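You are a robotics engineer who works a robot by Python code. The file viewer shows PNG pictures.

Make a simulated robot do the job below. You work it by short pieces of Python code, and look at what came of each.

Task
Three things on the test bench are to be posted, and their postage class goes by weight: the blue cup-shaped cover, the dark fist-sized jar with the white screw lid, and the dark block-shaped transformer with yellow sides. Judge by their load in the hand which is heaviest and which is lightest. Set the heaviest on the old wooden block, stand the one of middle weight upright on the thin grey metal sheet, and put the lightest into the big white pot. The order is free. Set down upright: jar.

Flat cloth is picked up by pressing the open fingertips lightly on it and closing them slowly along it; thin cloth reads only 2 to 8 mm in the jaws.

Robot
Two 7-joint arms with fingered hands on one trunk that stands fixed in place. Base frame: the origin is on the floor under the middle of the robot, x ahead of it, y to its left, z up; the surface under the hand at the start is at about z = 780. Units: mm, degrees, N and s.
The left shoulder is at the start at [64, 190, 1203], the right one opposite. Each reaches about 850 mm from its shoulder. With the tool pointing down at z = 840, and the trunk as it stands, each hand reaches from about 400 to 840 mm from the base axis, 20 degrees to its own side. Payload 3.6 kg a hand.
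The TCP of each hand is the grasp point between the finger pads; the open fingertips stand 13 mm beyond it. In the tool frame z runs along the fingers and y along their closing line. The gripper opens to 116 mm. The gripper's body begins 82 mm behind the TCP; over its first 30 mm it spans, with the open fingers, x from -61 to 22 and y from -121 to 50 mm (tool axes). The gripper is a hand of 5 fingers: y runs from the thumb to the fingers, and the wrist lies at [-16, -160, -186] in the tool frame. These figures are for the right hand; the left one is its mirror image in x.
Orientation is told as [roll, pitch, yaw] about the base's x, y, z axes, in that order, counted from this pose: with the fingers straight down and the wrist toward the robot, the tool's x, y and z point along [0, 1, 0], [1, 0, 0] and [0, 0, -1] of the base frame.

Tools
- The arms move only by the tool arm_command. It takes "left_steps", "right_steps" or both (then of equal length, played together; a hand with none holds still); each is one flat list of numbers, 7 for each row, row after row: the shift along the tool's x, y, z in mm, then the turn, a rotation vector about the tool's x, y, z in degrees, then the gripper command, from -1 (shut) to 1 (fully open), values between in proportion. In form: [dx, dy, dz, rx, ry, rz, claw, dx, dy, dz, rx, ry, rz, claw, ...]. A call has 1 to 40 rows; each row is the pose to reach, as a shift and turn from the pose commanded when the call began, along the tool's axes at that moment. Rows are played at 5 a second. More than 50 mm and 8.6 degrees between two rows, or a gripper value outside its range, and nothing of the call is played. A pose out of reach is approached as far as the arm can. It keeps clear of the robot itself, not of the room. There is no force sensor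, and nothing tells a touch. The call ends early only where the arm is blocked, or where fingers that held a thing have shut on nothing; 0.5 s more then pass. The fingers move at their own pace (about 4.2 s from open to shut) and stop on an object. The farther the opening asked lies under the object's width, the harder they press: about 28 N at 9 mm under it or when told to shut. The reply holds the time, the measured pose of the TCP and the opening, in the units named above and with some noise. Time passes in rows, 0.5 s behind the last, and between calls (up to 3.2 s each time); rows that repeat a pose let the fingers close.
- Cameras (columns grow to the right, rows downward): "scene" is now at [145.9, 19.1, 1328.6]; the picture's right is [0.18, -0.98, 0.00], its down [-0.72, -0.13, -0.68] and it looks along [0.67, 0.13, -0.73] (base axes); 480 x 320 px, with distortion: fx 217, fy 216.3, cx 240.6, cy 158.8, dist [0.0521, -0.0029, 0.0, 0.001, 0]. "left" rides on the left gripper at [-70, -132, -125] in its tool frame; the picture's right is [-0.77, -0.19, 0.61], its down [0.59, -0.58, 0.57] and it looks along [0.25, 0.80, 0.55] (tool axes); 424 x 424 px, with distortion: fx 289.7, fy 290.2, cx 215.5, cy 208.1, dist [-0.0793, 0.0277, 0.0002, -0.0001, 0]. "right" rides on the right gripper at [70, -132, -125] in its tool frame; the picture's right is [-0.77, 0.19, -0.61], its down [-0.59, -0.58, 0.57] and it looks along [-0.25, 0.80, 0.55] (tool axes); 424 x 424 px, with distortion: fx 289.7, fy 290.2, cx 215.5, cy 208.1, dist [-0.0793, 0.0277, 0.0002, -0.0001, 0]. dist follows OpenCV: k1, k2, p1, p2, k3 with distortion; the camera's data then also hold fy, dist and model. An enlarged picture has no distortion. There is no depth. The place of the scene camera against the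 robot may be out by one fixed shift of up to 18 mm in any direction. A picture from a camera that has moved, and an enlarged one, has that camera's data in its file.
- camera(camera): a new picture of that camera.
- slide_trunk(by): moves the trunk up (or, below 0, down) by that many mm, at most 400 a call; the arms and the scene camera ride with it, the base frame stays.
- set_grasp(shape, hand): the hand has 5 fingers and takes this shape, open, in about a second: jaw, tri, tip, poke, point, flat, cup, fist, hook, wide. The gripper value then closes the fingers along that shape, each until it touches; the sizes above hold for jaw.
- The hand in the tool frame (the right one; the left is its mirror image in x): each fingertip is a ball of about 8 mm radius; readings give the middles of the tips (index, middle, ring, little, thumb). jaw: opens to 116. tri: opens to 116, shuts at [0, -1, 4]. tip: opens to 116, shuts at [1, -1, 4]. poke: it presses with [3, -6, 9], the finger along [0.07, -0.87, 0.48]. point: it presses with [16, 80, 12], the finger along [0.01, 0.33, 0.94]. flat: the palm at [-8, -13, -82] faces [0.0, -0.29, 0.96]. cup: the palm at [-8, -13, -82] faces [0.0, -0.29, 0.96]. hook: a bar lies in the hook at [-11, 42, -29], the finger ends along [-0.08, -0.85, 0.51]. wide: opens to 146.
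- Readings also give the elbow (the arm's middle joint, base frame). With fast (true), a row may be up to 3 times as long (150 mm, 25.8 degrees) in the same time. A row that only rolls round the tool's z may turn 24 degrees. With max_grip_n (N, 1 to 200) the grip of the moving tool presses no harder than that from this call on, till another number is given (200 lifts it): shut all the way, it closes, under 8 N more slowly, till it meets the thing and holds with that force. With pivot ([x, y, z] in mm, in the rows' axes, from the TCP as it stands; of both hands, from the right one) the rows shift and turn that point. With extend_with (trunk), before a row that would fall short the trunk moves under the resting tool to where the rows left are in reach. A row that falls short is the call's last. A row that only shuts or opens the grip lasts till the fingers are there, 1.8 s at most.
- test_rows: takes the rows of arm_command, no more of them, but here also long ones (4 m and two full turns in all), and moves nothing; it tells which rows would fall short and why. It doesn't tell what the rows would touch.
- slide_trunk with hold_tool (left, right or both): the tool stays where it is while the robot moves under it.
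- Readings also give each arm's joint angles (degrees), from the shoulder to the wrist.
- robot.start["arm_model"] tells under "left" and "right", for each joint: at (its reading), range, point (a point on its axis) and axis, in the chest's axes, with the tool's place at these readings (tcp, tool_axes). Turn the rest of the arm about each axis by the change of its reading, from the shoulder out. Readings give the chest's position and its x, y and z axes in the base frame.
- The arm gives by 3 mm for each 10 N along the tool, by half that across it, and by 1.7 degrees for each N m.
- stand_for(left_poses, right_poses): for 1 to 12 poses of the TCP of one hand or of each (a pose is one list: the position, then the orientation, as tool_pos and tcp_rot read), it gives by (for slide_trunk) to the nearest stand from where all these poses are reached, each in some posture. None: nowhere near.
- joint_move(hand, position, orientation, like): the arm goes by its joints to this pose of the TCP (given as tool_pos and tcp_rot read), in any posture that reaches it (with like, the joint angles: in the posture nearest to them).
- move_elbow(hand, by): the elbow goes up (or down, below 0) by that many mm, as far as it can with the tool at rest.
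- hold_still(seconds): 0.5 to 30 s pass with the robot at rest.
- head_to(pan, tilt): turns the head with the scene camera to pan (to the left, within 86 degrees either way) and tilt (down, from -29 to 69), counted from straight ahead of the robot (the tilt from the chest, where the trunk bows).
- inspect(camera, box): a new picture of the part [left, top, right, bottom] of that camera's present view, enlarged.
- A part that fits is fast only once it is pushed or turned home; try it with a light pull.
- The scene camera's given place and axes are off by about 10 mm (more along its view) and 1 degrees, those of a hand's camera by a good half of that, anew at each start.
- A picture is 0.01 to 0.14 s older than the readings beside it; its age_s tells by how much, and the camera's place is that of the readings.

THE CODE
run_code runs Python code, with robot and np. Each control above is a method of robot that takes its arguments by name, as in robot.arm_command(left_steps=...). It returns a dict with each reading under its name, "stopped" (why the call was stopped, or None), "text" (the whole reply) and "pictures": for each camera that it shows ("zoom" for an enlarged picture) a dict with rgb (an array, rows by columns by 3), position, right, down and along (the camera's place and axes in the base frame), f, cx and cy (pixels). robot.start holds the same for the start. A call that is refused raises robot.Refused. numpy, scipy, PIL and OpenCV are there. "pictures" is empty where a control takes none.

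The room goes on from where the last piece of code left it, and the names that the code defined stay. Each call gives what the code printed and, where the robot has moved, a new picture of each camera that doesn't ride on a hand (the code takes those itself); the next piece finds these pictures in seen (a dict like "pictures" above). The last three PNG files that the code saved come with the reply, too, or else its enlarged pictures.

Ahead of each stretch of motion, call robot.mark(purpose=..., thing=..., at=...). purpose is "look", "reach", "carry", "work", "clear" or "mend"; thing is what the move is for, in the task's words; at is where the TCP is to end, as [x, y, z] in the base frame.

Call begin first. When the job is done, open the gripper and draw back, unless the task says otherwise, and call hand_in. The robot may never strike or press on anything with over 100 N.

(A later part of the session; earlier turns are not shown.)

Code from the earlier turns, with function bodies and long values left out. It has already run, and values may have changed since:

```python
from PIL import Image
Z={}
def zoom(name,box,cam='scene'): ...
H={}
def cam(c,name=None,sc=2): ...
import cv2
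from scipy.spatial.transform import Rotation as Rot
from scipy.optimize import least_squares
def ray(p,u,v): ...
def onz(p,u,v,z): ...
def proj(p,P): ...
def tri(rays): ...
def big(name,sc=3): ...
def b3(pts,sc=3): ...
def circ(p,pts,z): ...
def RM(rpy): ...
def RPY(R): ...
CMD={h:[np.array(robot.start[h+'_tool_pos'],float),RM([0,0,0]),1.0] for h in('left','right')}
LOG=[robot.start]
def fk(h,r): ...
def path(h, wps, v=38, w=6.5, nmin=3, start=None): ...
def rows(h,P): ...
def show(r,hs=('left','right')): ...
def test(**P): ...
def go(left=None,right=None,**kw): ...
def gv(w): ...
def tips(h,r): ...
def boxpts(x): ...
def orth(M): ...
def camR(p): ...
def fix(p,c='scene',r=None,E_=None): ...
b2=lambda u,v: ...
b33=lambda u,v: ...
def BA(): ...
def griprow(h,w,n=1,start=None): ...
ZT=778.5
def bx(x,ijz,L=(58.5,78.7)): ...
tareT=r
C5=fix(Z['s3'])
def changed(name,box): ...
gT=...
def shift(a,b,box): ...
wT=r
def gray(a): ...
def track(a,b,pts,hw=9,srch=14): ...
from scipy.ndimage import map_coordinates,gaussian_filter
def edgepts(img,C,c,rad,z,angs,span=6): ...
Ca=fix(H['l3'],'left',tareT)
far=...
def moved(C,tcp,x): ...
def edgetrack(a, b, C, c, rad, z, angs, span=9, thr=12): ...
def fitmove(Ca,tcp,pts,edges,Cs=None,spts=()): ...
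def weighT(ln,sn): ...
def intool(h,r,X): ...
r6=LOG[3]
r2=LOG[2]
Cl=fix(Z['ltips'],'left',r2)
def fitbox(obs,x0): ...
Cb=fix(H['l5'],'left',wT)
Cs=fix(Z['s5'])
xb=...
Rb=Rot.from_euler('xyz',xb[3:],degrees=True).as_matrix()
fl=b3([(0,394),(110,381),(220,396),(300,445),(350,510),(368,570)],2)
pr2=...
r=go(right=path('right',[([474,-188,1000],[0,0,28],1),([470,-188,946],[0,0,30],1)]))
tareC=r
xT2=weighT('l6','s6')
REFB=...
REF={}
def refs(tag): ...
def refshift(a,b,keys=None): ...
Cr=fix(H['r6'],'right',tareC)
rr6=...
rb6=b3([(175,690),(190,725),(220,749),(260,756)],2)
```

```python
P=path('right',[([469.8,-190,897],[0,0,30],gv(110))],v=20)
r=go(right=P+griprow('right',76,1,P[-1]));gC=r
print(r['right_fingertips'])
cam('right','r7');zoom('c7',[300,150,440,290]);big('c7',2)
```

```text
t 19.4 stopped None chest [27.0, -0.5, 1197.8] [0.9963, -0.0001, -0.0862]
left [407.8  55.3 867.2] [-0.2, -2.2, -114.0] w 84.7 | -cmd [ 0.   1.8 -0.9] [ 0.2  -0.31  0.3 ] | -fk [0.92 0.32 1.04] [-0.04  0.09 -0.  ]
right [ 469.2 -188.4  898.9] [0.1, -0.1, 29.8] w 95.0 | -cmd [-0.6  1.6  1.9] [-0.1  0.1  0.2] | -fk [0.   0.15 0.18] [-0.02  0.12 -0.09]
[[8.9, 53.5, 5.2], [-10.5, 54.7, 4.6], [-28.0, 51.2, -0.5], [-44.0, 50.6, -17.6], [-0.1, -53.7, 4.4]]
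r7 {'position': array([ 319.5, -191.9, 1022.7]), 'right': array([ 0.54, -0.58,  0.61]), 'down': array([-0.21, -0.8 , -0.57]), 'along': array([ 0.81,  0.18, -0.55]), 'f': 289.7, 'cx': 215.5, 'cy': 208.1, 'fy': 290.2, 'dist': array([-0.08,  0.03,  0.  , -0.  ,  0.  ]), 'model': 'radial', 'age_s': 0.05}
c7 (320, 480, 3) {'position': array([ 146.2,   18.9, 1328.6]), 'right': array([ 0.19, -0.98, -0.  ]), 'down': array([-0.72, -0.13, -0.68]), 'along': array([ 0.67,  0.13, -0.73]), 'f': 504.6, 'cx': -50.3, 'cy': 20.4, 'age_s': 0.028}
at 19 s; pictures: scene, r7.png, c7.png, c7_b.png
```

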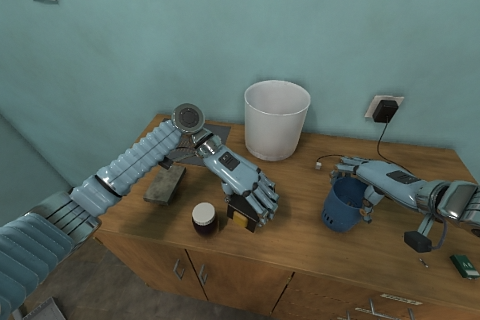

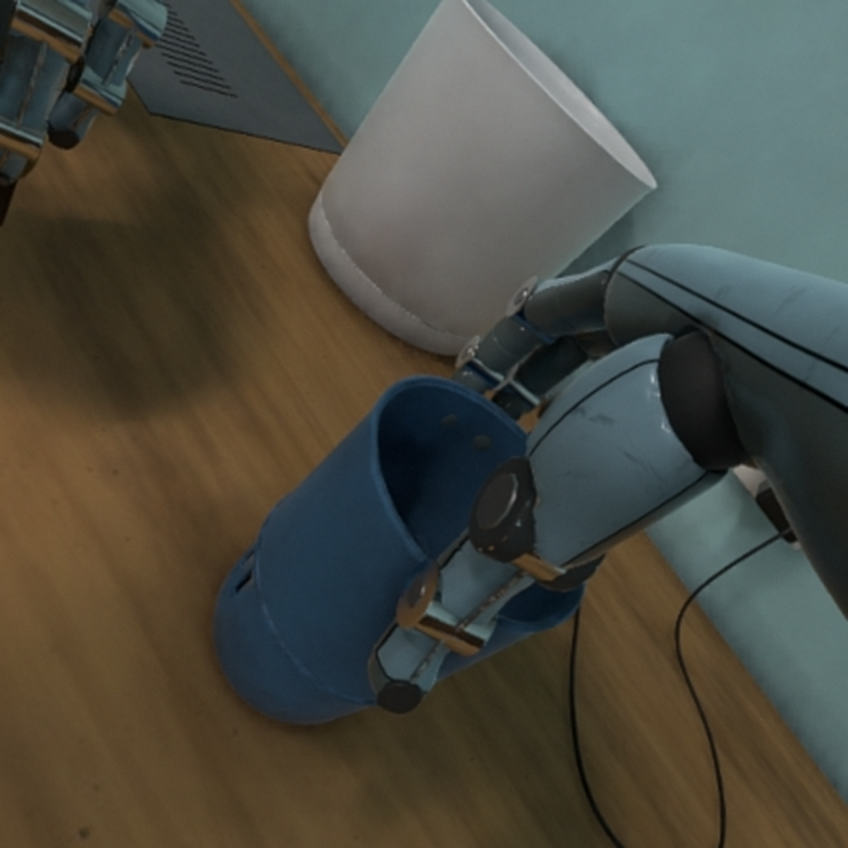

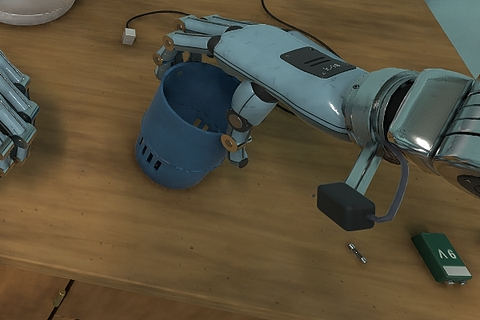

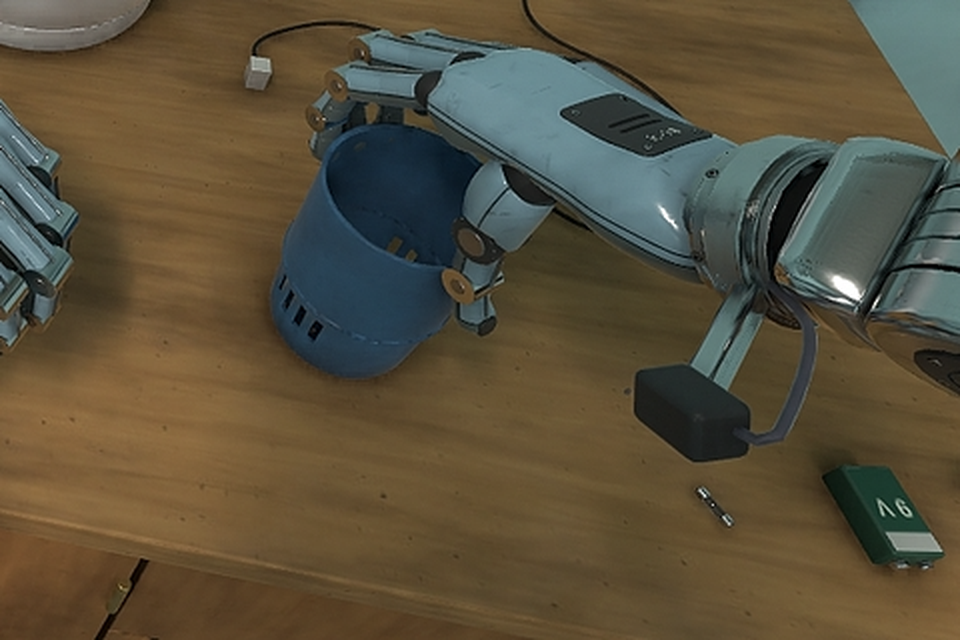

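```python
robot.mark(purpose='carry',thing='the blue cup-shaped cover',at=[470,-188,946])
r=go(right=path('right',[([470,-188,946],[0,0,30],gv(76))],v=12));wC=r
print(r['right_fingertips'],r['left_fingertips'])
print('fk diff',fk('right',wC)[0]-fk('right',tareC)[0])
refs('TC');refshift('T','TC')
zoom('rz8a',[130,10,310,190],'right');zoom('rz8b',[0,220,180,400],'right');zoom('rz8c',[250,230,424,404],'right');zoom('hz8',[366,138,446,218]);
zoom('c8',[300,150,440,290]);big('c8',2);cam('right','r8');cam('left','l8');
print(track(Z['hz6']['rgb'],Z['hz8']['rgb'],[(290,75),(368,114),(354,195),(150,55)],16))
```

```text
t 21.1 stopped None chest [26.9, 0.1, 1197.9] [0.9963, 0.0, -0.0859]
left [407.9  55.3 867.1] [-0.2, -2.2, -114.0] w 84.7 | -cmd [ 0.1  1.8 -1. ] [ 0.2  -0.31  0.3 ] | -fk [ 0.56 -0.78  1.33] [-0.14  0.06  0.03]
right [ 469.1 -187.2  946.2] [-0.1, 0.1, 29.7] w 95.1 | -cmd [-0.9  0.8  0.2] [ 0.1 -0.1  0.3] | -fk [-0.05  0.1   0.45] [0.08 0.   0.01]
[[8.9, 53.5, 5.2], [-10.5, 54.7, 4.6], [-28.0, 51.2, -0.5], [-44.0, 50.6, -17.6], [0.1, -55.3, 4.6]] [[-9.7, 49.3, 5.3], [10.0, 49.9, 5.0], [26.9, 49.9, 0.2], [42.8, 42.1, -15.5], [-0.5, -51.1, 4.1]]
fk diff [-2.75 -1.35 -0.77]
batt [-1.64  0.33  1.  ]
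sock [-0.68  1.15  1.  ]
slots [0.87 1.48 0.99]
brush [0.87 0.4  0.99]
potb [-0.13  0.72  1.  ]
rz8a (424, 424, 3) {'position': array([ 319.7, -191.3, 1070.7]), 'right': array([ 0.54, -0.58,  0.61]), 'down': array([-0.21, -0.8 , -0.57]), 'along': array([ 0.81,  0.18, -0.55]), 'f': 654.6, 'cx': 201.1, 'cy': 464.9, 'age_s': 0.047}
rz8b (424, 424, 3) {'position': array([ 319.7, -191.3, 1070.7]), 'right': array([ 0.54, -0.58,  0.61]), 'down': array([-0.21, -0.8 , -0.57]), 'along': array([ 0.81,  0.18, -0.55]), 'f': 639.5, 'cx': 502.4, 'cy': -24.5, 'age_s': 0.047}
rz8c (424, 424, 3) {'position': array([ 319.7, -191.3, 1070.7]), 'right': array([ 0.54, -0.58,  0.61]), 'down': array([-0.21, -0.8 , -0.57]), 'along': array([ 0.81,  0.18, -0.55]), 'f': 661.4, 'cx': -79.0, 'cy': -48.8, 'age_s': 0.047}
hz8 (320, 480, 3) {'position': array([ 146.3,   18.9, 1329.3]), 'right': array([ 0.19, -0.98, -0.  ]), 'down': array([-0.72, -0.13, -0.68]), 'along': array([ 0.67,  0.13, -0.73]), 'f': 883.5, 'cx': -410.4, 'cy': 83.2, 'age_s': 0.026}
c8 (320, 480, 3) {'position': array([ 146.3,   18.9, 1329.3]), 'right': array([ 0.19, -0.98, -0.  ]), 'down': array([-0.72, -0.13, -0.68]), 'along': array([ 0.67,  0.13, -0.73]), 'f': 504.6, 'cx': -50.3, 'cy': 20.4, 'age_s': 0.026}
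r8 {'position': array([ 319.7, -191.3, 1070.7]), 'right': array([ 0.54, -0.58,  0.61]), 'down': array([-0.21, -0.8 , -0.57]), 'along': array([ 0.81,  0.18, -0.55]), 'f': 289.7, 'cx': 215.5, 'cy': 208.1, 'fy': 290.2, 'dist': array([-0.08,  0.03,  0.  , -0.  ,  0.  ]), 'model': 'radial', 'age_s': 0.047}
l8 {'position': array([398.7, 209.2, 986.1]), 'right': array([-0.64,  0.46, -0.62]), 'down': array([ 0.76,  0.27, -0.59]), 'along': array([-0.11, -0.85, -0.52]), 'f': 289.7, 'cx': 215.5, 'cy': 208.1, 'fy': 290.2, 'dist': array([-0.08,  0.03,  0.  , -0.  ,  0.  ]), 'model': 'radial', 'age_s': 0.027}
[[290.    75.     4.6    6.66   0.99]
 [368.   114.     5.39   7.57   0.99]
 [354.   195.     5.3    7.75   0.98]
 [150.    55.     3.74   5.81   0.93]]
at 21 s; pictures: scene, c8_b.png, r8.png, l8.png
```

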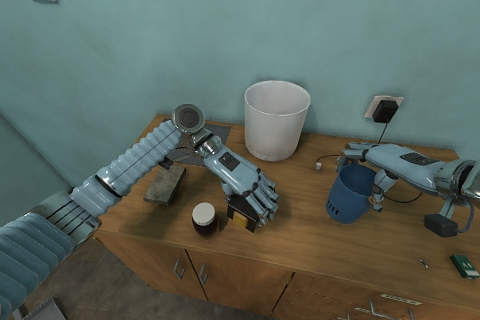

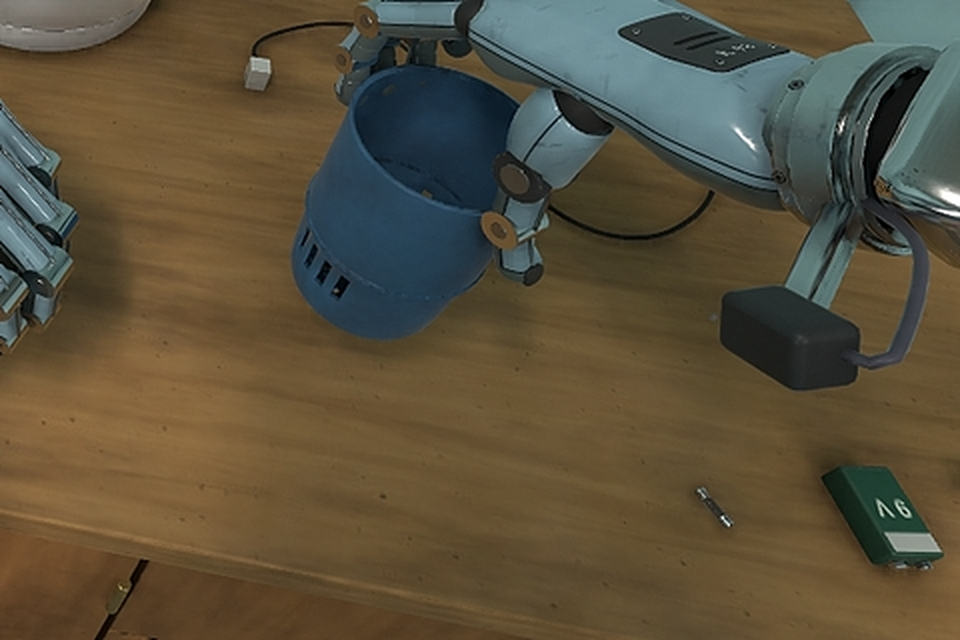

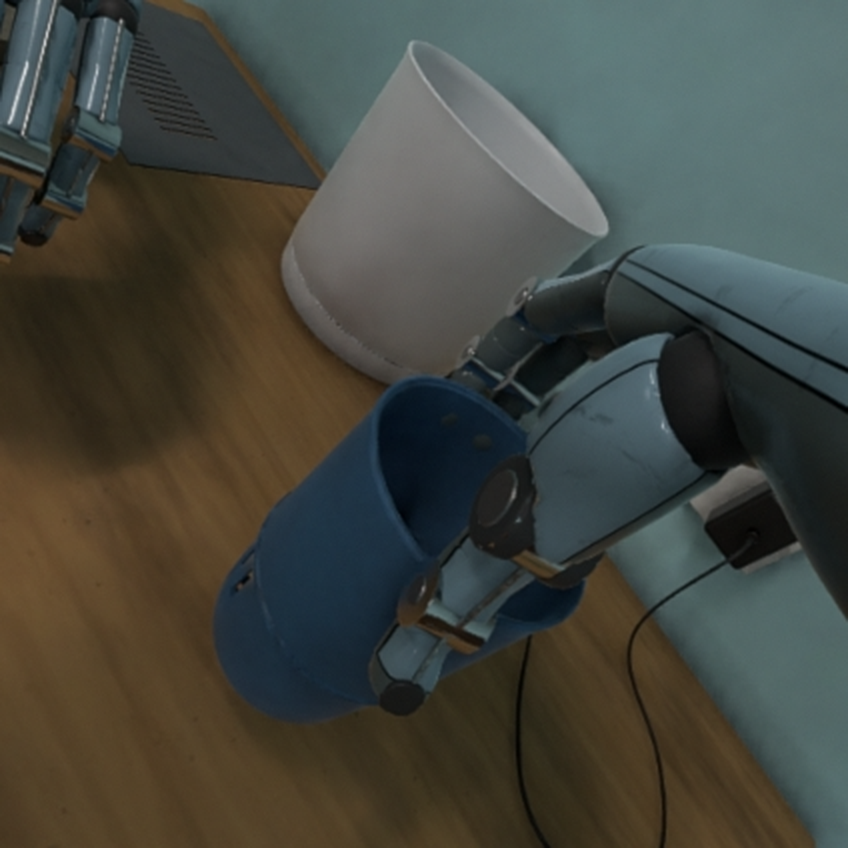

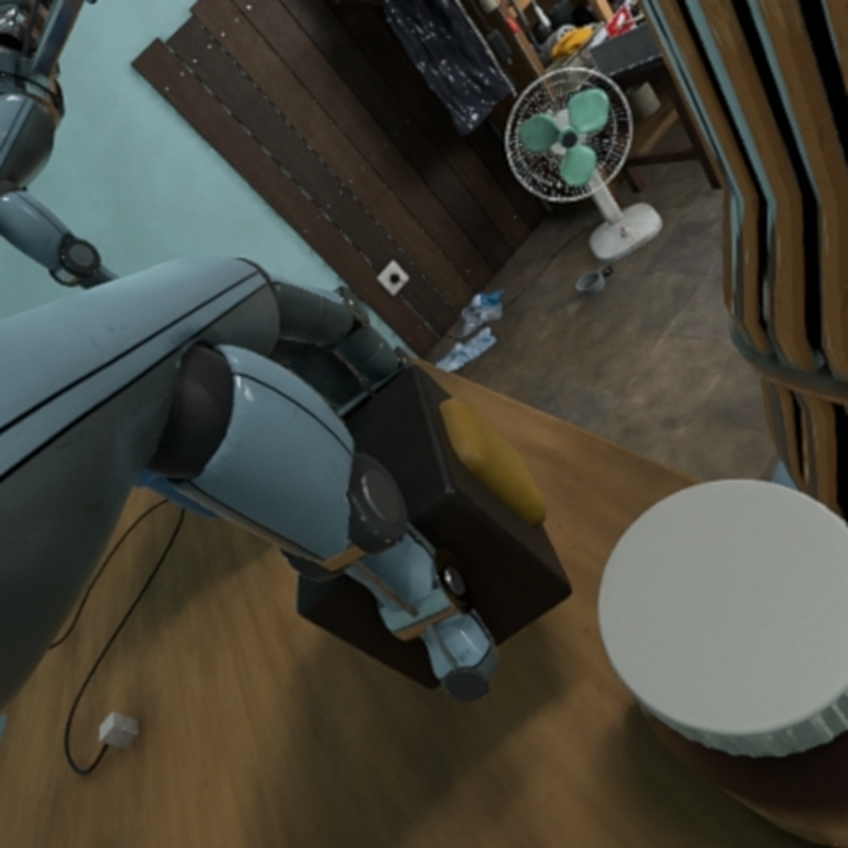

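```python
def surf(C,U):
    # scene point behind each pixel: pot cylinder, bench or back wall
    o=C['position'];D=((U[:,0]-C['cx'])/C['f'])[:,None]*C['right']+((U[:,1]-C['cy'])/C['f'])[:,None]*C['down']+C['along']
    t=np.where(D[:,2]<0,(ZT+1-o[2])/D[:,2],1e9);tw=np.where(D[:,0]>0,(850-o[0])/D[:,0],1e9);t=np.minimum(t,tw)
    oc=o[:2]-[746,17];a=(D[:,:2]**2).sum(1);b=D[:,:2]@oc;c=oc@oc-99**2;disc=b*b-a*c
    for sg in(1,-1):
        tc=(-b+sg*np.sqrt(np.maximum(disc,0)))/a;z=o[2]+tc*D[:,2];ok=(disc>-a*1500)&(z<984)&(z>ZT)&(tc>0);t=np.where(ok,np.minimum(t,tc),t)
    return o+t[:,None]*D
def bp(a): 
    g=np.log(gray(a)+8);return gaussian_filter(g,1.5)-gaussian_filter(g,5)
def dense(pairs,tcp,x0=np.zeros(6),Cs=None,sp=()):
    tcp=np.array(tcp,float);D=[]
    for Ca,b,polys in pairs:
        M=np.zeros(b.shape[:2],np.uint8)
        for p in polys:cv2.fillPoly(M,[np.array(p,np.int32)],1)
        A=bp(Ca['rgb']);B=bp(b);v,u=np.nonzero(M);k=(u%2==0)&(v%2==0);u=u[k];v=v[k]
        D.append((Ca,surf(Ca,np.c_[u,v].astype(float)),A[v,u],B))
    def res(x):
        o=[]
        for Ca,X,a,B in D:
            q=proj(moved(Ca,tcp,x),X);o.append((map_coordinates(B,q.T[::-1],order=1,mode='nearest')-a)/.008)
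        dR=Rot.from_rotvec(np.radians(x[3:])).as_matrix()
        for X,uv,s in sp:o.append((proj(Cs,tcp+x[:3]+dR@(X-tcp))[0]-uv)/s)
        return np.concatenate(o)
    f=least_squares(res,np.array(x0,float),loss='soft_l1',x_scale=[1,1,1,.1,.1,.1]);sd=np.sqrt(np.diag(np.linalg.inv(f.jac.T@f.jac)))
    print('move',f.x,'sd',sd,'rms',np.sqrt((f.fun**2).mean()).round(2));return f.x
MA=[[(10,10),(414,10),(414,250),(300,290),(220,370),(100,414),(10,414)]];MB=[[(10,60),(250,60),(190,240),(190,330),(260,400),(414,400),(414,414),(10,414)]];MC=[[(10,240),(130,240),(200,130),(260,150),(370,140),(410,230),(414,414),(10,414)]]
def weighC(n,x0=[-2,-1,0,0,0,0]):
    pr=[(fix(Z['rz6'+k],'right',tareC),Z['rz%d'%n+k]['rgb'],m) for k,m in zip('abc',(MA,MB,MC))]
    return dense(pr,tareC['right_tool_pos'],x0)
xC=weighC(8)
Cs=fix(Z['hz6']);tcp=np.array(tareC['right_tool_pos']);X=onz(Cs,290,75,1075)
print('predicted in scene',proj(Cs,tcp+xC[:3]+Rot.from_rotvec(np.radians(xC[3:])).apply(X-tcp))-[290,75])
ed=edgetrack(H['l3']['rgb'],H['l8']['rgb'],Ca,(378.1,151),26.9,868,np.arange(0,360,6))
print(np.array([[*proj(Ca,X)[0],d-proj(moved(Ca,np.array(tareT['left_tool_pos']),xT2),X)[0]@n] for X,n,d in ed]).T)
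```

```text
move [-2.91 -1.4  -0.11 -0.02  0.02 -0.07] sd [0.01 0.01 0.01 0.   0.   0.  ] rms 0.85
predicted in scene [[5.79 5.69]]
[[325.19 331.3  337.67 342.83 351.85 359.79 367.88 376.3  384.83 393.34 401.64 409.71 409.79 403.33 396.66 389.89 383.14 376.4  369.74 363.21 356.85 350.7
  344.77 339.09 333.82 328.84 324.21 319.98 316.16 312.86 310.03 307.6  305.68 304.39 303.47 303.43 303.8  304.71 306.27 308.68 311.78 315.55 320.22]
 [353.84 357.86 361.75 369.07 368.14 369.75 371.44 372.27 371.38 369.95 367.46 364.31 250.96 247.91 245.61 244.04 242.9  242.36 242.39 243.08 244.3  246.02
  248.13 250.69 253.85 257.32 261.16 265.35 269.87 274.73 279.86 285.17 290.69 296.42 302.25 308.22 314.24 320.32 326.39 332.33 338.11 343.69 348.78]
 [  0.37  -0.1    0.36   3.67  -6.69  -0.21  -0.13   0.24   0.22   0.23  -0.34   0.65   0.32   0.39  -0.22   0.12   0.05   0.02   0.06   0.07  -0.03  -0.14
   -0.23  -0.08  -0.17  -0.2   -0.16  -0.19  -0.18  -0.25  -0.25  -0.5   -0.01  -0.04  -0.1   -0.06   0.12   0.44   0.58   0.42   0.57   0.68  -0.1 ]]
at 21 s; pictures: none, as the robot has not moved
```

```python
def weighT(ln,sn=None):
    Tf=track(H['l3']['rgb'],H[ln]['rgb'],far,8);Tn=track(H['l3']['rgb'],H[ln]['rgb'],b3([(126,730),(90,765)],2),12)
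    zs=[300,400,450,400,500,20,10,10,30,30,1100,50,400,20,1100];pts=[]
    for t,z in zip(Tf,zs):
        if t[4]>.95:
            o,d=ray(Ca,*t[:2]);pts.append((onz(Ca,*t[:2],z) if z<480 else o+d*2600,t[:2]+t[2:4],.12))
    for t in Tn:
        if t[4]>.9:pts.append((onz(Ca,*t[:2],785),t[:2]+t[2:4],.12))
    ed=[e for e in edgetrack(H['l3']['rgb'],H[ln]['rgb'],Ca,(378.1,151),26.9,868,np.arange(0,360,6)) if not(340<proj(Ca,e[0])[0,0]<355 and proj(Ca,e[0])[0,1]>350)]
    sp=()
    if sn:
        Ts=track(Z['s3']['rgb'],Z[sn]['rgb'],[(222,26),(240,70),(108,110),(80,155),(338,228)],11);bg=Ts[2:,2:4].mean(0)
        sp=[(onz(C5,*t[:2],z),t[:2]+t[2:4]-bg,.2) for t,z in zip(Ts[:2],(970,945))]
    return fitmove(Ca,tareT['left_tool_pos'],pts,ed,C5,sp)
for n in('l5','l6','l8'):weighT(n)
def qz(name,box,c='scene'): Z[name]=robot.inspect(camera=c,box=box)['pictures']['zoom']
def qc(c,name): H[name]=robot.camera(camera=c)['pictures'][c]
def heft(h,A=24):
    p,R,g=CMD[h];return [(p+[0,0,A*k],R,g) for k in(.2,.6,.92,1,.8,.45,.15,0,0,0)]
robot.mark(purpose='work',thing='the transformer and the blue cup-shaped cover (judging their load in the hand)',at=[408,54,868])
r=go(left=heft('left'),right=heft('right'));w9=r
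qc('left','l9');qz('s9',[190,170,300,270])
for k,b in zip('abc',([130,10,310,190],[0,220,180,400],[250,230,424,404])):qz('rz9'+k,b,'right')
weighT('l9');weighT('l9','s9');weighC(9)
print(fk('left',r)[0]-fk('left',tareT)[0],fk('right',r)[0]-fk('right',tareC)[0])
```

```text
move [-0.76  2.13 -1.24  0.32  0.14 -0.43] sd [0.03 0.06 0.09 0.01 0.02 0.01] rms 1.7 13 41 0
move [-0.61  2.22 -1.46  0.37  0.18 -0.41] sd [0.03 0.06 0.09 0.01 0.02 0.01] rms 1.67 13 41 0
move [-0.6   2.2  -1.56  0.37  0.18 -0.41] sd [0.03 0.06 0.09 0.01 0.02 0.01] rms 1.67 13 41 0
t 23.4 stopped None chest [26.9, 0.1, 1197.9] [0.9963, 0.0, -0.0859]
left [407.7  54.1 866.3] [-0.2, -2.2, -114.0] w 84.7 | -cmd [-0.1  0.6 -1.8] [ 0.2  -0.31  0.3 ] | -fk [-0.03  0.37 -0.52] [-0.04 -0.07 -0.06]
right [ 469.9 -186.8  945.6] [-0.1, 0.0, 29.9] w 95.1 | -cmd [-0.1  1.2 -0.4] [ 0.  -0.1  0.1] | -fk [ 0.07  0.07 -0.08] [ 0.01 -0.14 -0.17]
move [-0.09  0.29 -1.37  0.33  0.17 -0.41] sd [0.03 0.05 0.07 0.01 0.02 0.01] rms 1.3 13 41 0
move [-0.1   0.29 -1.37  0.33  0.16 -0.41] sd [0.03 0.04 0.07 0.01 0.02 0.01] rms 1.3 13 41 2
move [-1.97 -1.29 -0.33  0.01  0.05 -0.04] sd [0.01 0.01 0.01 0.   0.   0.  ] rms 0.81
[-0.26  1.07 -1.67] [-2.06 -0.93 -0.83]
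at 23 s; pictures: scene, 103_zoom.png, 104_zoom.png, 105_zoom.png
```

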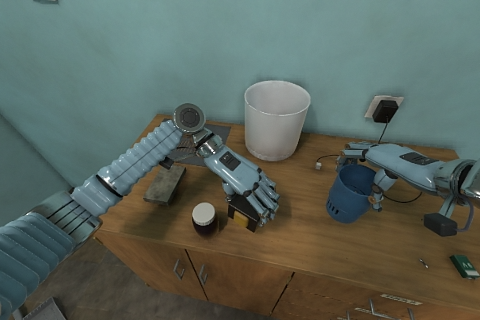

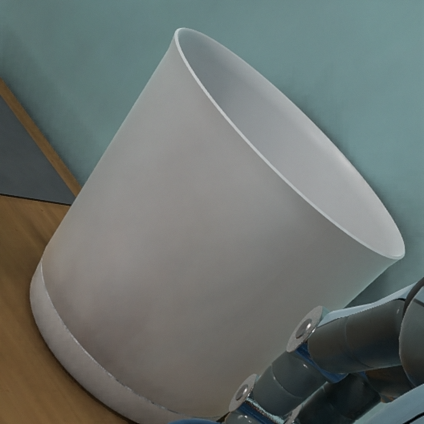

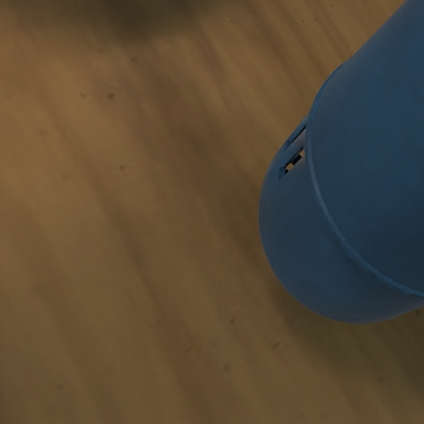

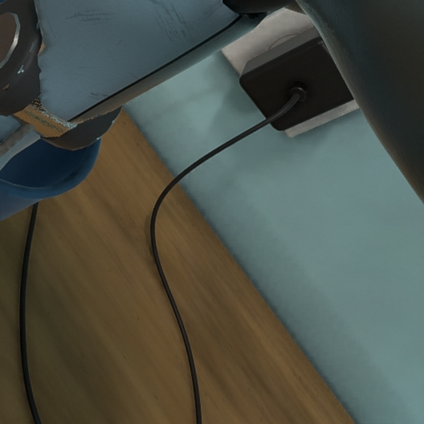

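```python
for p in([377,149,850,0,0,65],[490,315,870,0,0,65],[645,240,850,0,0,40],[670,270,850,0,0,40],[700,320,850,0,0,40],[746,17,1130,0,0,20],[746,17,900,0,0,20]):
    print(p,robot.stand_for(right_poses=[p])['text'])
def one(h,p,o): return [(np.array(p,float),RM(o),CMD[h][2])]
test(right=one('right',[520,-140,1130],[0,0,25])+one('right',[746,17,1130],[0,0,20])+one('right',[746,17,900],[0,0,20]))
test(left=one('left',[470,100,930],[0,-4,-90])+one('left',[490,315,900],[0,-5,-10])+one('left',[490,315,836],[0,-6,0]))
test(left=one('left',[490,100,900],[0,-4,-100])+one('left',[490,315,900],[0,-5,-90])+one('left',[490,315,836],[0,-6,-90]))
```

```text
[377, 149, 850, 0, 0, 65] by: 0.0
[490, 315, 870, 0, 0, 65] by: -200.0
[645, 240, 850, 0, 0, 40] by: -300.0
[670, 270, 850, 0, 0, 40] by: -300.0
[700, 320, 850, 0, 0, 40] by: None
[746, 17, 1130, 0, 0, 20] by: 0.0
[746, 17, 900, 0, 0, 20] by: -300.0
[3] every row is in reach
right fingertips at the last pose, as now bent (base frame): [[793.0, 45.0, 895.0], [801.0, 28.0, 896.0], [803.0, 10.0, 901.0], [809.0, -6.0, 917.0], [694.0, -1.0, 895.0]]
[3] every row is in reach
left fingertips at the last pose, as now bent (base frame): [[539.0, 307.0, 835.0], [539.0, 326.0, 836.0], [538.0, 343.0, 841.0], [529.0, 360.0, 856.0], [438.0, 316.0, 826.0]]
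[3] every row is in reach
left fingertips at the last pose, as now bent (base frame): [[480.0, 265.0, 835.0], [499.0, 265.0, 835.0], [516.0, 266.0, 840.0], [533.0, 276.0, 855.0], [489.0, 366.0, 826.0]]
at 23 s; pictures: scene
```

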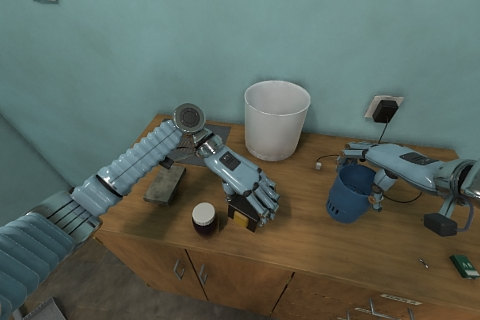

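```python
print(track(H['l5']['rgb'],H['l9']['rgb'],b3([(455,420),(520,500),(452,493)],2),10))
Rin=RM(wT['left_tcp_rot']).T@Rb;pin=intool('left',wT,xb[:3])
Rh=Rot.from_euler('z',89.5,degrees=True).as_matrix()@Rin.T;oT=RPY(Rh)
pT=np.array([490.5,315.3,798+29.1])-Rh@pin;print(oT,pT)
P=path('left',[([440,66,925],[0,-3,-104],gv(62)),([483,270,915],[oT[0],-5,-20],gv(62)),(pT+[0,0,22],oT,gv(62))],v=30,w=6.5)
test(left=P)
robot.mark(purpose='carry',thing='the dark block-shaped transformer with yellow sides',at=[float(round(a)) for a in pT])
r=go(left=P);aB=r
cam('left','l10');zoom('s10',[105,135,225,225]);big('s10',2)
```

```text
[[227.   210.    -0.14   0.13   1.  ]
 [260.   250.    -0.38  -0.09   1.  ]
 [226.   246.    -0.34  -0.15   1.  ]]
[ 2.28 -6.01 -2.51] [482.41 311.46 834.5 ]
[20] every row is in reach
left fingertips at the last pose, as now bent (base frame): [[531.0, 301.0, 856.0], [532.0, 320.0, 856.0], [532.0, 337.0, 862.0], [523.0, 354.0, 878.0], [431.0, 315.0, 846.0]]
t 28.0 stopped None chest [26.7, 0.2, 1198.0] [0.9963, 0.0, -0.0856]
left [483.7 313.8 854.9] [2.5, -5.8, -2.7] w 84.0 | -cmd [ 1.29  2.34 -1.6 ] [0.2 0.2 0.2] | -fk [ 0.4   0.64 -0.19] [ 0.17 -0.06 -0.02]
right [ 470.  -186.5  945.8] [0.0, 0.0, 29.7] w 95.1 | -cmd [ 0.   1.5 -0.2] [0.  0.  0.3] | -fk [0.06 0.51 0.64] [-0.03 -0.01  0.01]
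l10 {'position': array([337.8, 246.8, 962.7]), 'right': array([-0.15, -0.74, -0.66]), 'down': array([-0.49,  0.64, -0.6 ]), 'along': array([ 0.86,  0.23, -0.46]), 'f': 289.7, 'cx': 215.5, 'cy': 208.1, 'fy': 290.2, 'dist': array([-0.08,  0.03,  0.  , -0.  ,  0.  ]), 'model': 'radial', 'age_s': 0.051}
s10 (320, 480, 3) {'position': array([ 146.2,   19.4, 1330. ]), 'right': array([ 0.19, -0.98,  0.  ]), 'down': array([-0.72, -0.14, -0.68]), 'along': array([ 0.67,  0.13, -0.73]), 'f': 772.1, 'cx': 504.6, 'cy': 84.9, 'age_s': 0.05}
at 28 s; pictures: scene, l10.png, s10.png, s10_b.png
```

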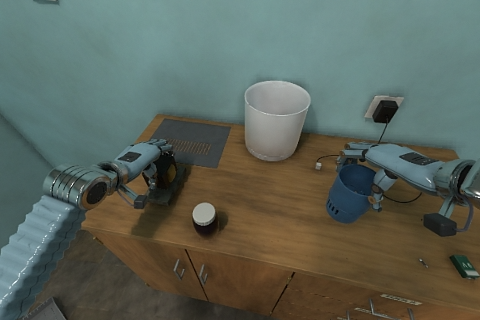

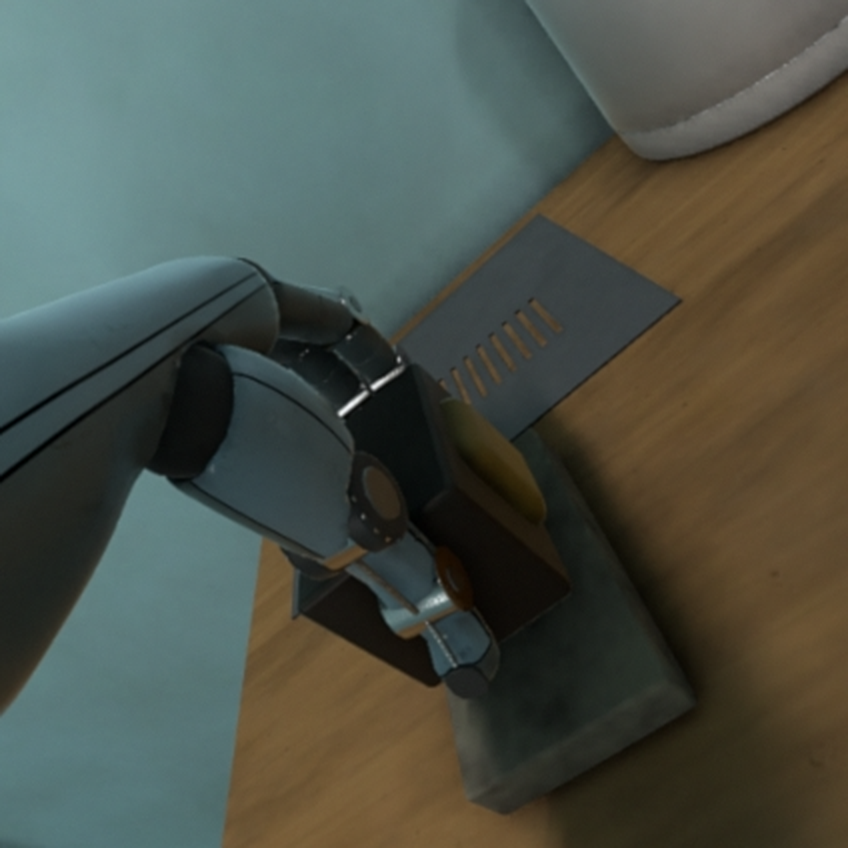

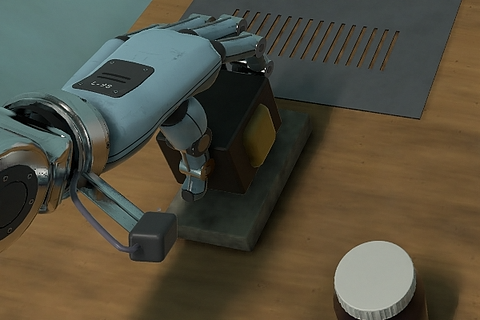

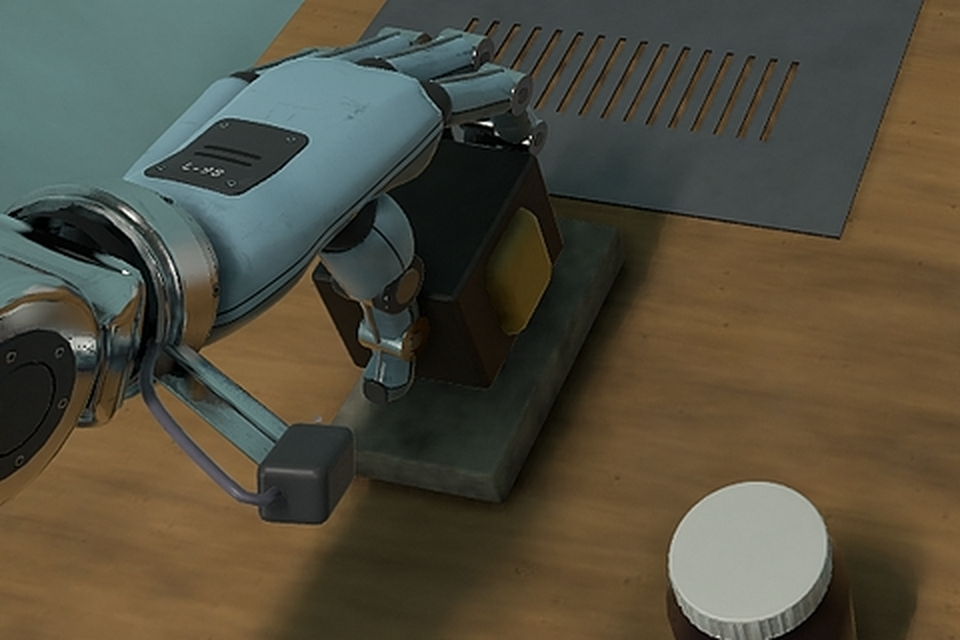

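```python
Cb=fix(H['l10'],'left',aB);Cs=fix(Z['s10'])
xb2=fitbox([(Cb,(-1,-1,1),b2(415,362)),(Cb,(-1,1,1),b2(451,492)),(Cb,(-1,1,-1),b2(572,592)),(Cb,(1,1,1),b2(295,613)),(Cb,(1,1,-1),b2(432,689)),
 (Cs,(-1,1,1),b2(451,300)),(Cs,(-1,-1,1),b2(534,151)),(Cs,(-1,-1,-1),b2(566,245)),(Cs,(-1,1,-1),b2(489,390)),(Cs,(1,1,1),b2(311,277)),(Cs,(1,1,-1),b2(357,366))],[490,315,850,0,0,90])
for a,b in(((238,274),(672,676)),((96,245),(467,797)),((247,293),(698,705)),((107,264),(505,814)),((340,69),(530,428))):
    print(tri([ray(fix(Z['block']),*a),ray(Cb,*b2(*b))]))
for a,b in(((441,88),(539,212)),((377,270),(682,298))):print('sheet',tri([ray(fix(Z['sheet']),*a),ray(Cb,*b2(*b))]))
qz('lz10a',[244,0,424,180],'left');qz('lz10b',[284,150,424,290],'left');qz('lz10c',[284,284,424,424],'left');qz('hz10',[100,138,168,184])
Image.fromarray(np.hstack([Z['lz10'+k]['rgb'] for k in 'abc'])).save('m.png')
```

```text
box [489.78 316.47 848.95   0.21   0.49  89.16] 2.3809611663433543
(array([425.02, 279.74, 795.09]), [np.float64(1.2), np.float64(1.2)])
(array([389.97, 313.43, 861.99]), [np.float64(0.4), np.float64(0.4)])
(array([427.2 , 282.2 , 770.99]), [np.float64(0.2), np.float64(0.2)])
(array([432.27, 364.03, 764.92]), [np.float64(0.0), np.float64(0.0)])
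(array([557.16, 277.34, 800.7 ]), [np.float64(1.5), np.float64(1.5)])
sheet (array([811.36, 182.15, 782.88]), [np.float64(1.5), np.float64(1.5)])
sheet (array([588.25, 181.25, 781.44]), [np.float64(1.2), np.float64(1.2)])
at 28 s; pictures: m.png
```

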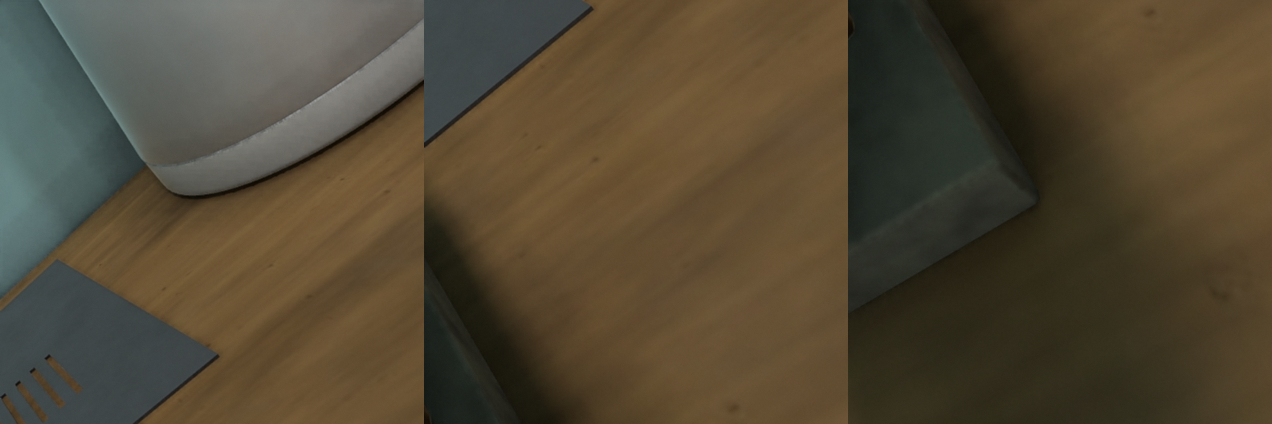

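```python
cB=CMD['left'][0].copy()
r=go(left=path('left',[(cB+[0.5,-1,-23.5],oT,gv(62))],v=8))
if not r['stopped']:
    robot.mark(purpose='clear',thing='the dark block-shaped transformer with yellow sides',at=[482,311,857])
    G=griprow('left',110)
    r=go(left=G+path('left',[(cB,oT,1)],v=14,start=G[-1]));tB=r
    qz('lz11a',[244,0,424,180],'left');qz('lz11b',[284,150,424,290],'left');qz('lz11c',[284,284,424,424],'left');qz('hz11',[100,138,168,184])
    FULL=[[(16,16),(408,16),(408,408),(16,408)]]
    xB=dense([(fix(Z['lz10'+k],'left',aB),Z['lz11'+k]['rgb'],m) for k,m in zip('abc',(FULL,FULL,[[(110,16),(408,16),(408,408),(16,408),(16,220),(120,150)]]))],aB['left_tool_pos'],np.r_[np.array(tB['left_tool_pos'])-aB['left_tool_pos'],0,0,0])
cam('left','l11');zoom('s11',[105,135,225,225]);big('s11',2)
```

```text
t 29.4 stopped None chest [25.7, -0.6, 1199.7] [0.9964, 0.0003, -0.0848]
left [483.7 310.8 836.4] [2.7, -6.1, -2.7] w 83.9 | -cmd [0.79 0.34 3.4 ] [-0.1   0.4   0.19] | -fk [ 0.83  0.92 -0.37] [ 0.07  0.19 -0.05]
right [ 469.6 -186.5  946. ] [0.0, 0.1, 29.7] w 95.1 | -cmd [-0.4  1.5  0. ] [0.1 0.  0.3] | -fk [ 0.69  0.78 -0.45] [ 0.1  -0.03  0.07]
t 32.0 stopped None chest [25.8, -0.8, 1199.6] [0.9964, 0.0, -0.0849]
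left [482.6 313.6 853.7] [2.6, -6.1, -2.8] w 115.8 | -cmd [ 0.19  2.14 -2.8 ] [-0.1   0.29  0.29] | -fk [ 0.4   0.6  -1.63] [-0.12 -0.01  0.07]
right [ 469.5 -186.7  946. ] [0.0, 0.1, 29.7] w 95.1 | -cmd [-0.5  1.3  0. ] [0.1 0.  0.3] | -fk [ 0.26  1.24 -1.  ] [ 0.12 -0.    0.01]
move [-0.31  0.23 -0.58  0.05 -0.14 -0.07] sd [0.01 0.   0.01 0.   0.   0.  ] rms 1.18
l11 {'position': array([335.1, 247.7, 962.1]), 'right': array([-0.15, -0.73, -0.66]), 'down': array([-0.49,  0.64, -0.6 ]), 'along': array([ 0.86,  0.23, -0.45]), 'f': 289.7, 'cx': 215.5, 'cy': 208.1, 'fy': 290.2, 'dist': array([-0.08,  0.03,  0.  , -0.  ,  0.  ]), 'model': 'radial', 'age_s': 0.045}
s11 (320, 480, 3) {'position': array([ 145.4,   19. , 1330.1]), 'right': array([ 0.19, -0.98, -0.  ]), 'down': array([-0.72, -0.14, -0.68]), 'along': array([ 0.67,  0.13, -0.73]), 'f': 772.1, 'cx': 504.6, 'cy': 84.9, 'age_s': 0.044}
at 32 s; pictures: scene, l11.png, s11.png, s11_b.png
```

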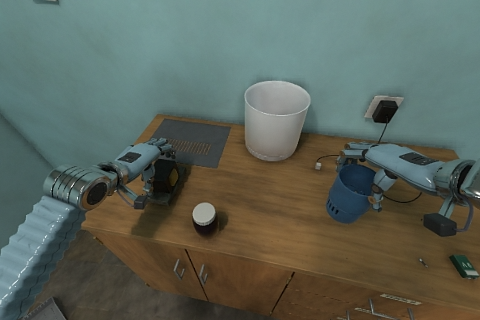

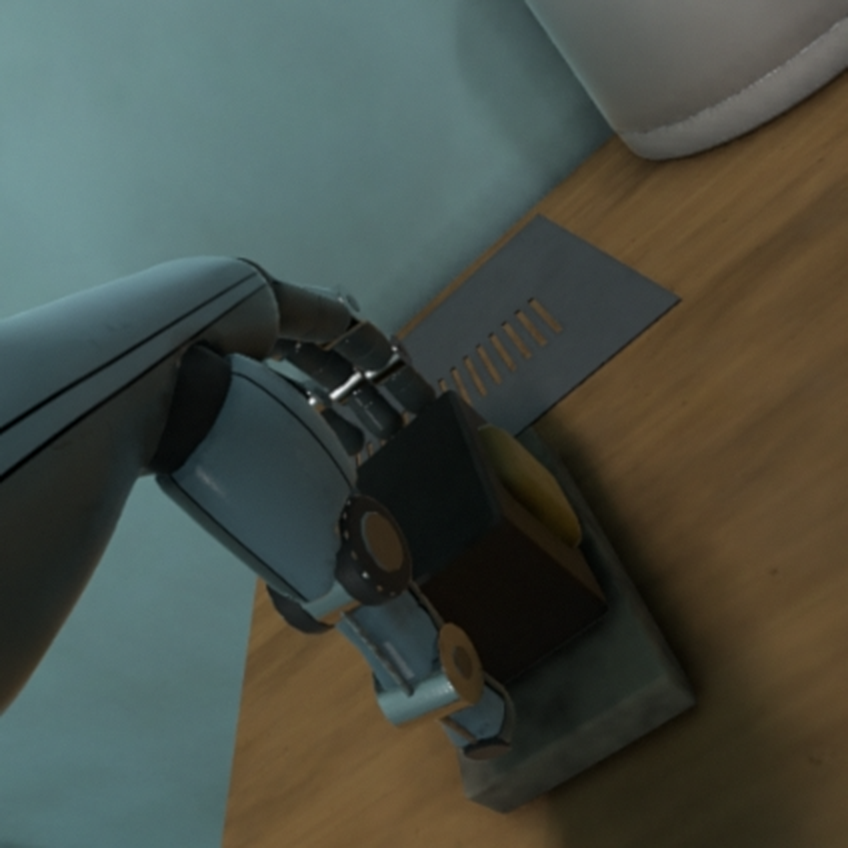

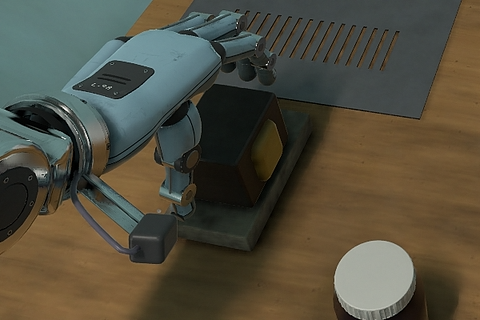

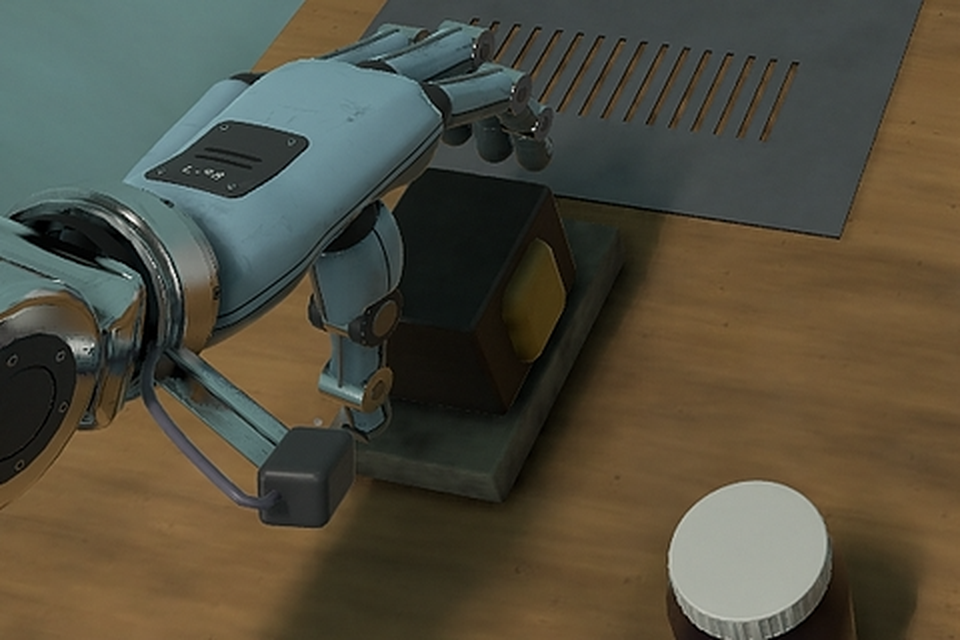

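```python
MBk=(FULL,FULL,[[(110,16),(408,16),(408,408),(16,408),(16,220),(120,150)]])
def measB(n,x0=np.zeros(6)):
    qz(f'lz{n}a',[244,0,424,180],'left');qz(f'lz{n}b',[284,150,424,290],'left');qz(f'lz{n}c',[284,284,424,424],'left');qz(f'hz{n}',[100,138,168,184])
    return dense([(fix(Z['lz10'+k],'left',aB),Z[f'lz{n}'+k]['rgb'],m) for k,m in zip('abc',MBk)],aB['left_tool_pos'],x0)
def measC(n):
    for k,b in zip('abc',([130,10,310,190],[0,220,180,400],[250,230,424,404])):qz(f'rz{n}'+k,b,'right')
    return weighC(n)
r=robot.hold_still(seconds=1.5);LOG.append(r);show(r)
measB(12);measC(12)
for q in LOG:print(q['clock'],q['left_joint angles'],q['left_elbow'],q['chest position'],q['left_fingertips'][0],q['left_fingertips'][4])
```

```text
t 33.5 stopped None chest [25.7, -0.8, 1199.6] [0.9964, 0.0, -0.0849]
left [482.6 313.5 853.5] [2.6, -6.1, -2.8] w 115.8 | -cmd [ 0.19  2.04 -3.  ] [-0.1   0.29  0.29] | -fk [ 0.21  0.58 -2.14] [-0.02 -0.    0.06]
right [ 469.5 -186.8  946. ] [0.0, 0.0, 29.7] w 95.1 | -cmd [-0.5  1.2  0. ] [0.  0.  0.3] | -fk [ 0.36  1.14 -1.  ] [ 0.02 -0.    0.01]
move [-0.38  0.27 -0.74  0.04 -0.15 -0.08] sd [0.01 0.   0.01 0.   0.   0.  ] rms 1.2
move [-2.37 -1.27  0.17  0.    0.01 -0.04] sd [0.01 0.01 0.01 0.   0.   0.  ] rms 0.85
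0.0 [58.7, 73.1, 6.9, 108.2, 70.1, -107.7, 29.3] [225.2, 457.9, 1207.1] [26.0, 0.0, 1197.7] [-9.1, 67.0, 5.2] [-0.5, -68.3, 4.5]
4.4 [34.9, 32.3, -27.5, 104.3, 89.5, -89.6, -60.2] [235.2, 328.5, 979.7] [26.0, -0.2, 1197.7] [-9.1, 67.0, 5.2] [-0.5, -68.3, 4.5]
5.2 [34.8, 32.4, -27.4, 104.4, 89.4, -89.6, -60.1] [234.7, 328.6, 977.8] [26.0, -0.2, 1197.7] [-9.1, 67.0, 5.2] [-0.5, -68.3, 4.5]
6.7 [34.2, 31.9, -32.1, 106.6, 81.6, -87.5, -57.6] [230.9, 325.2, 970.9] [26.8, -1.3, 1196.9] [-8.3, 56.3, 7.1] [-0.2, -58.1, 6.8]
8.7 [36.5, 35.0, -24.4, 92.6, 95.0, -92.5, -72.2] [238.7, 340.4, 991.7] [26.8, -0.5, 1197.8] [-9.2, 65.8, 4.4] [-0.2, -66.6, 4.8]
11.6 [34.2, 33.1, -27.5, 87.7, 90.3, -89.5, -78.3] [231.1, 332.0, 977.9] [26.8, 0.0, 1197.8] [-9.1, 51.1, 4.2] [-1.1, -51.5, 4.2]
13.3 [36.5, 35.1, -24.5, 92.4, 95.0, -92.9, -72.5] [241.2, 338.9, 992.5] [27.3, -0.4, 1197.8] [-9.7, 49.3, 5.3] [-0.5, -51.1, 4.1]
16.8 [36.5, 35.1, -24.5, 92.3, 95.0, -92.9, -72.5] [241.2, 338.9, 992.5] [27.3, -0.6, 1197.8] [-9.7, 49.3, 5.3] [-0.5, -51.1, 4.1]
19.4 [36.5, 35.1, -24.6, 92.3, 95.0, -92.9, -72.5] [241.2, 338.9, 992.5] [27.0, -0.5, 1197.8] [-9.7, 49.3, 5.3] [-0.5, -51.1, 4.1]
21.1 [36.5, 35.1, -24.6, 92.2, 94.9, -92.9, -72.6] [243.6, 335.6, 992.4] [26.9, 0.1, 1197.9] [-9.7, 49.3, 5.3] [-0.5, -51.1, 4.1]
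23.4 [36.7, 34.9, -24.7, 92.2, 94.9, -92.8, -72.5] [245.2, 335.6, 992.4] [26.9, 0.1, 1197.9] [-9.7, 49.3, 5.3] [-0.5, -51.1, 4.1]
28.0 [-3.7, 32.8, 7.8, 122.4, 26.9, -59.4, 8.1] [32.8, 366.9, 937.5] [26.7, 0.2, 1198.0] [-9.0, 50.9, 5.0] [-0.7, -50.2, 4.2]
29.4 [-4.6, 31.3, 6.3, 120.0, 25.4, -55.8, 7.1] [23.9, 357.5, 933.0] [25.7, -0.6, 1199.7] [-9.0, 51.5, 4.2] [-0.7, -50.2, 4.2]
32.0 [-3.9, 32.9, 7.7, 122.2, 26.9, -59.0, 8.1] [31.3, 365.5, 937.1] [25.8, -0.8, 1199.6] [-9.3, 65.4, 4.6] [-0.1, -66.6, 3.4]
33.5 [-3.9, 32.9, 7.7, 122.2, 26.9, -58.9, 8.1] [31.2, 365.8, 938.3] [25.7, -0.8, 1199.6] [-9.3, 65.4, 4.6] [-0.1, -66.6, 3.4]
at 34 s; pictures: scene, 141_zoom.png, 142_zoom.png, 143_zoom.png
```

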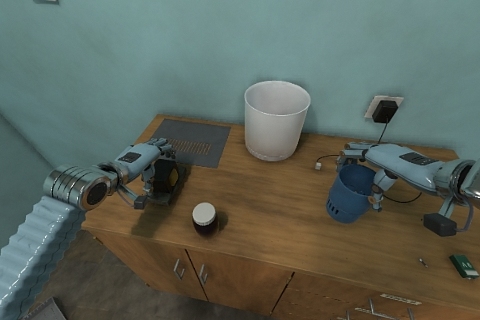

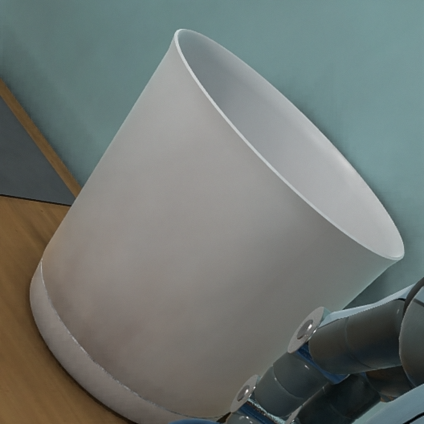

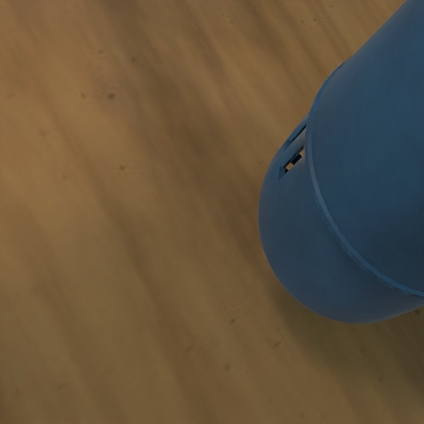

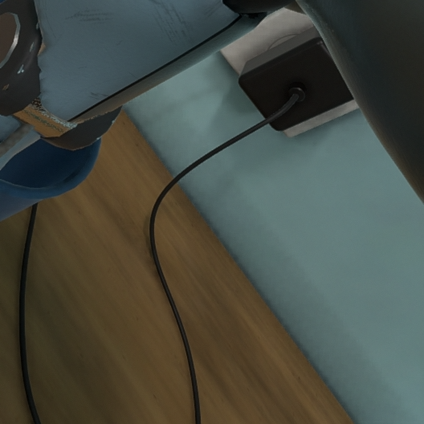

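```python
Cb=fix(H['l11'],'left',tB);Cs=fix(Z['s11'])
xb3=fitbox([(Cb,(-1,-1,1),b2(453,388)),(Cb,(-1,1,1),b2(502,518)),(Cb,(-1,1,-1),b2(608,608)),
 (Cs,(-1,1,1),b2(475,333)),(Cs,(-1,-1,1),b2(549,185)),(Cs,(-1,-1,-1),b2(578,271)),(Cs,(-1,1,-1),b2(507,415)),(Cs,(1,-1,1),b2(422,167))],[490,315,830,0,0,90])
robot.mark(purpose='reach',thing='the dark block-shaped transformer with yellow sides',at=[490,311,843])
r=go(left=path('left',[([xb3[0],xb3[1]-5.5,844],[0,0,-1],gv(100))],v=12));T0=r
LB=([244,0,424,180],[284,150,424,290],[300,300,424,424])
def snapL(n,boxes=LB,sb=([100,138,168,184],[135,160,195,200])):
    for k,b in zip('abc',boxes):qz(f'lz{n}{k}',b,'left')
    for k,b in zip('ho',sb):qz(f'{k}z{n}',b)
    qc('left',f'l{n}')
def mont(names,fn='m.png'):
    ims=[(Z.get(n) or H.get(n))['rgb'] for n in names];h=max(i.shape[0] for i in ims)
    Image.fromarray(np.hstack([np.pad(i,((0,h-i.shape[0]),(0,0),(0,0))) for i in ims])).save(fn)
snapL(13);mont(['lz13a','lz13b','lz13c']);mont(['l13','hz13','oz13'],'m2.png')
```

```text
box [491.15 314.69 827.55   0.14   0.11  90.16] 2.014502517897256
t 34.8 stopped None chest [25.6, -0.8, 1199.6] [0.9964, 0.0, -0.0848]
left [490.3 311.2 842.3] [0.2, 0.1, -1.2] w 100.1 | -cmd [-0.85  2.01 -1.7 ] [0.1 0.2 0.2] | -fk [-0.01  1.44 -1.05] [0.01 0.02 0.03]
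right [ 469.4 -186.8  946.1] [0.0, -0.1, 29.8] w 95.1 | -cmd [-0.6  1.2  0.1] [-0.1 -0.   0.2] | -fk [ 0.34  1.14 -0.95] [-0.08 -0.   -0.09]
at 35 s; pictures: scene, m.png, m2.png
```

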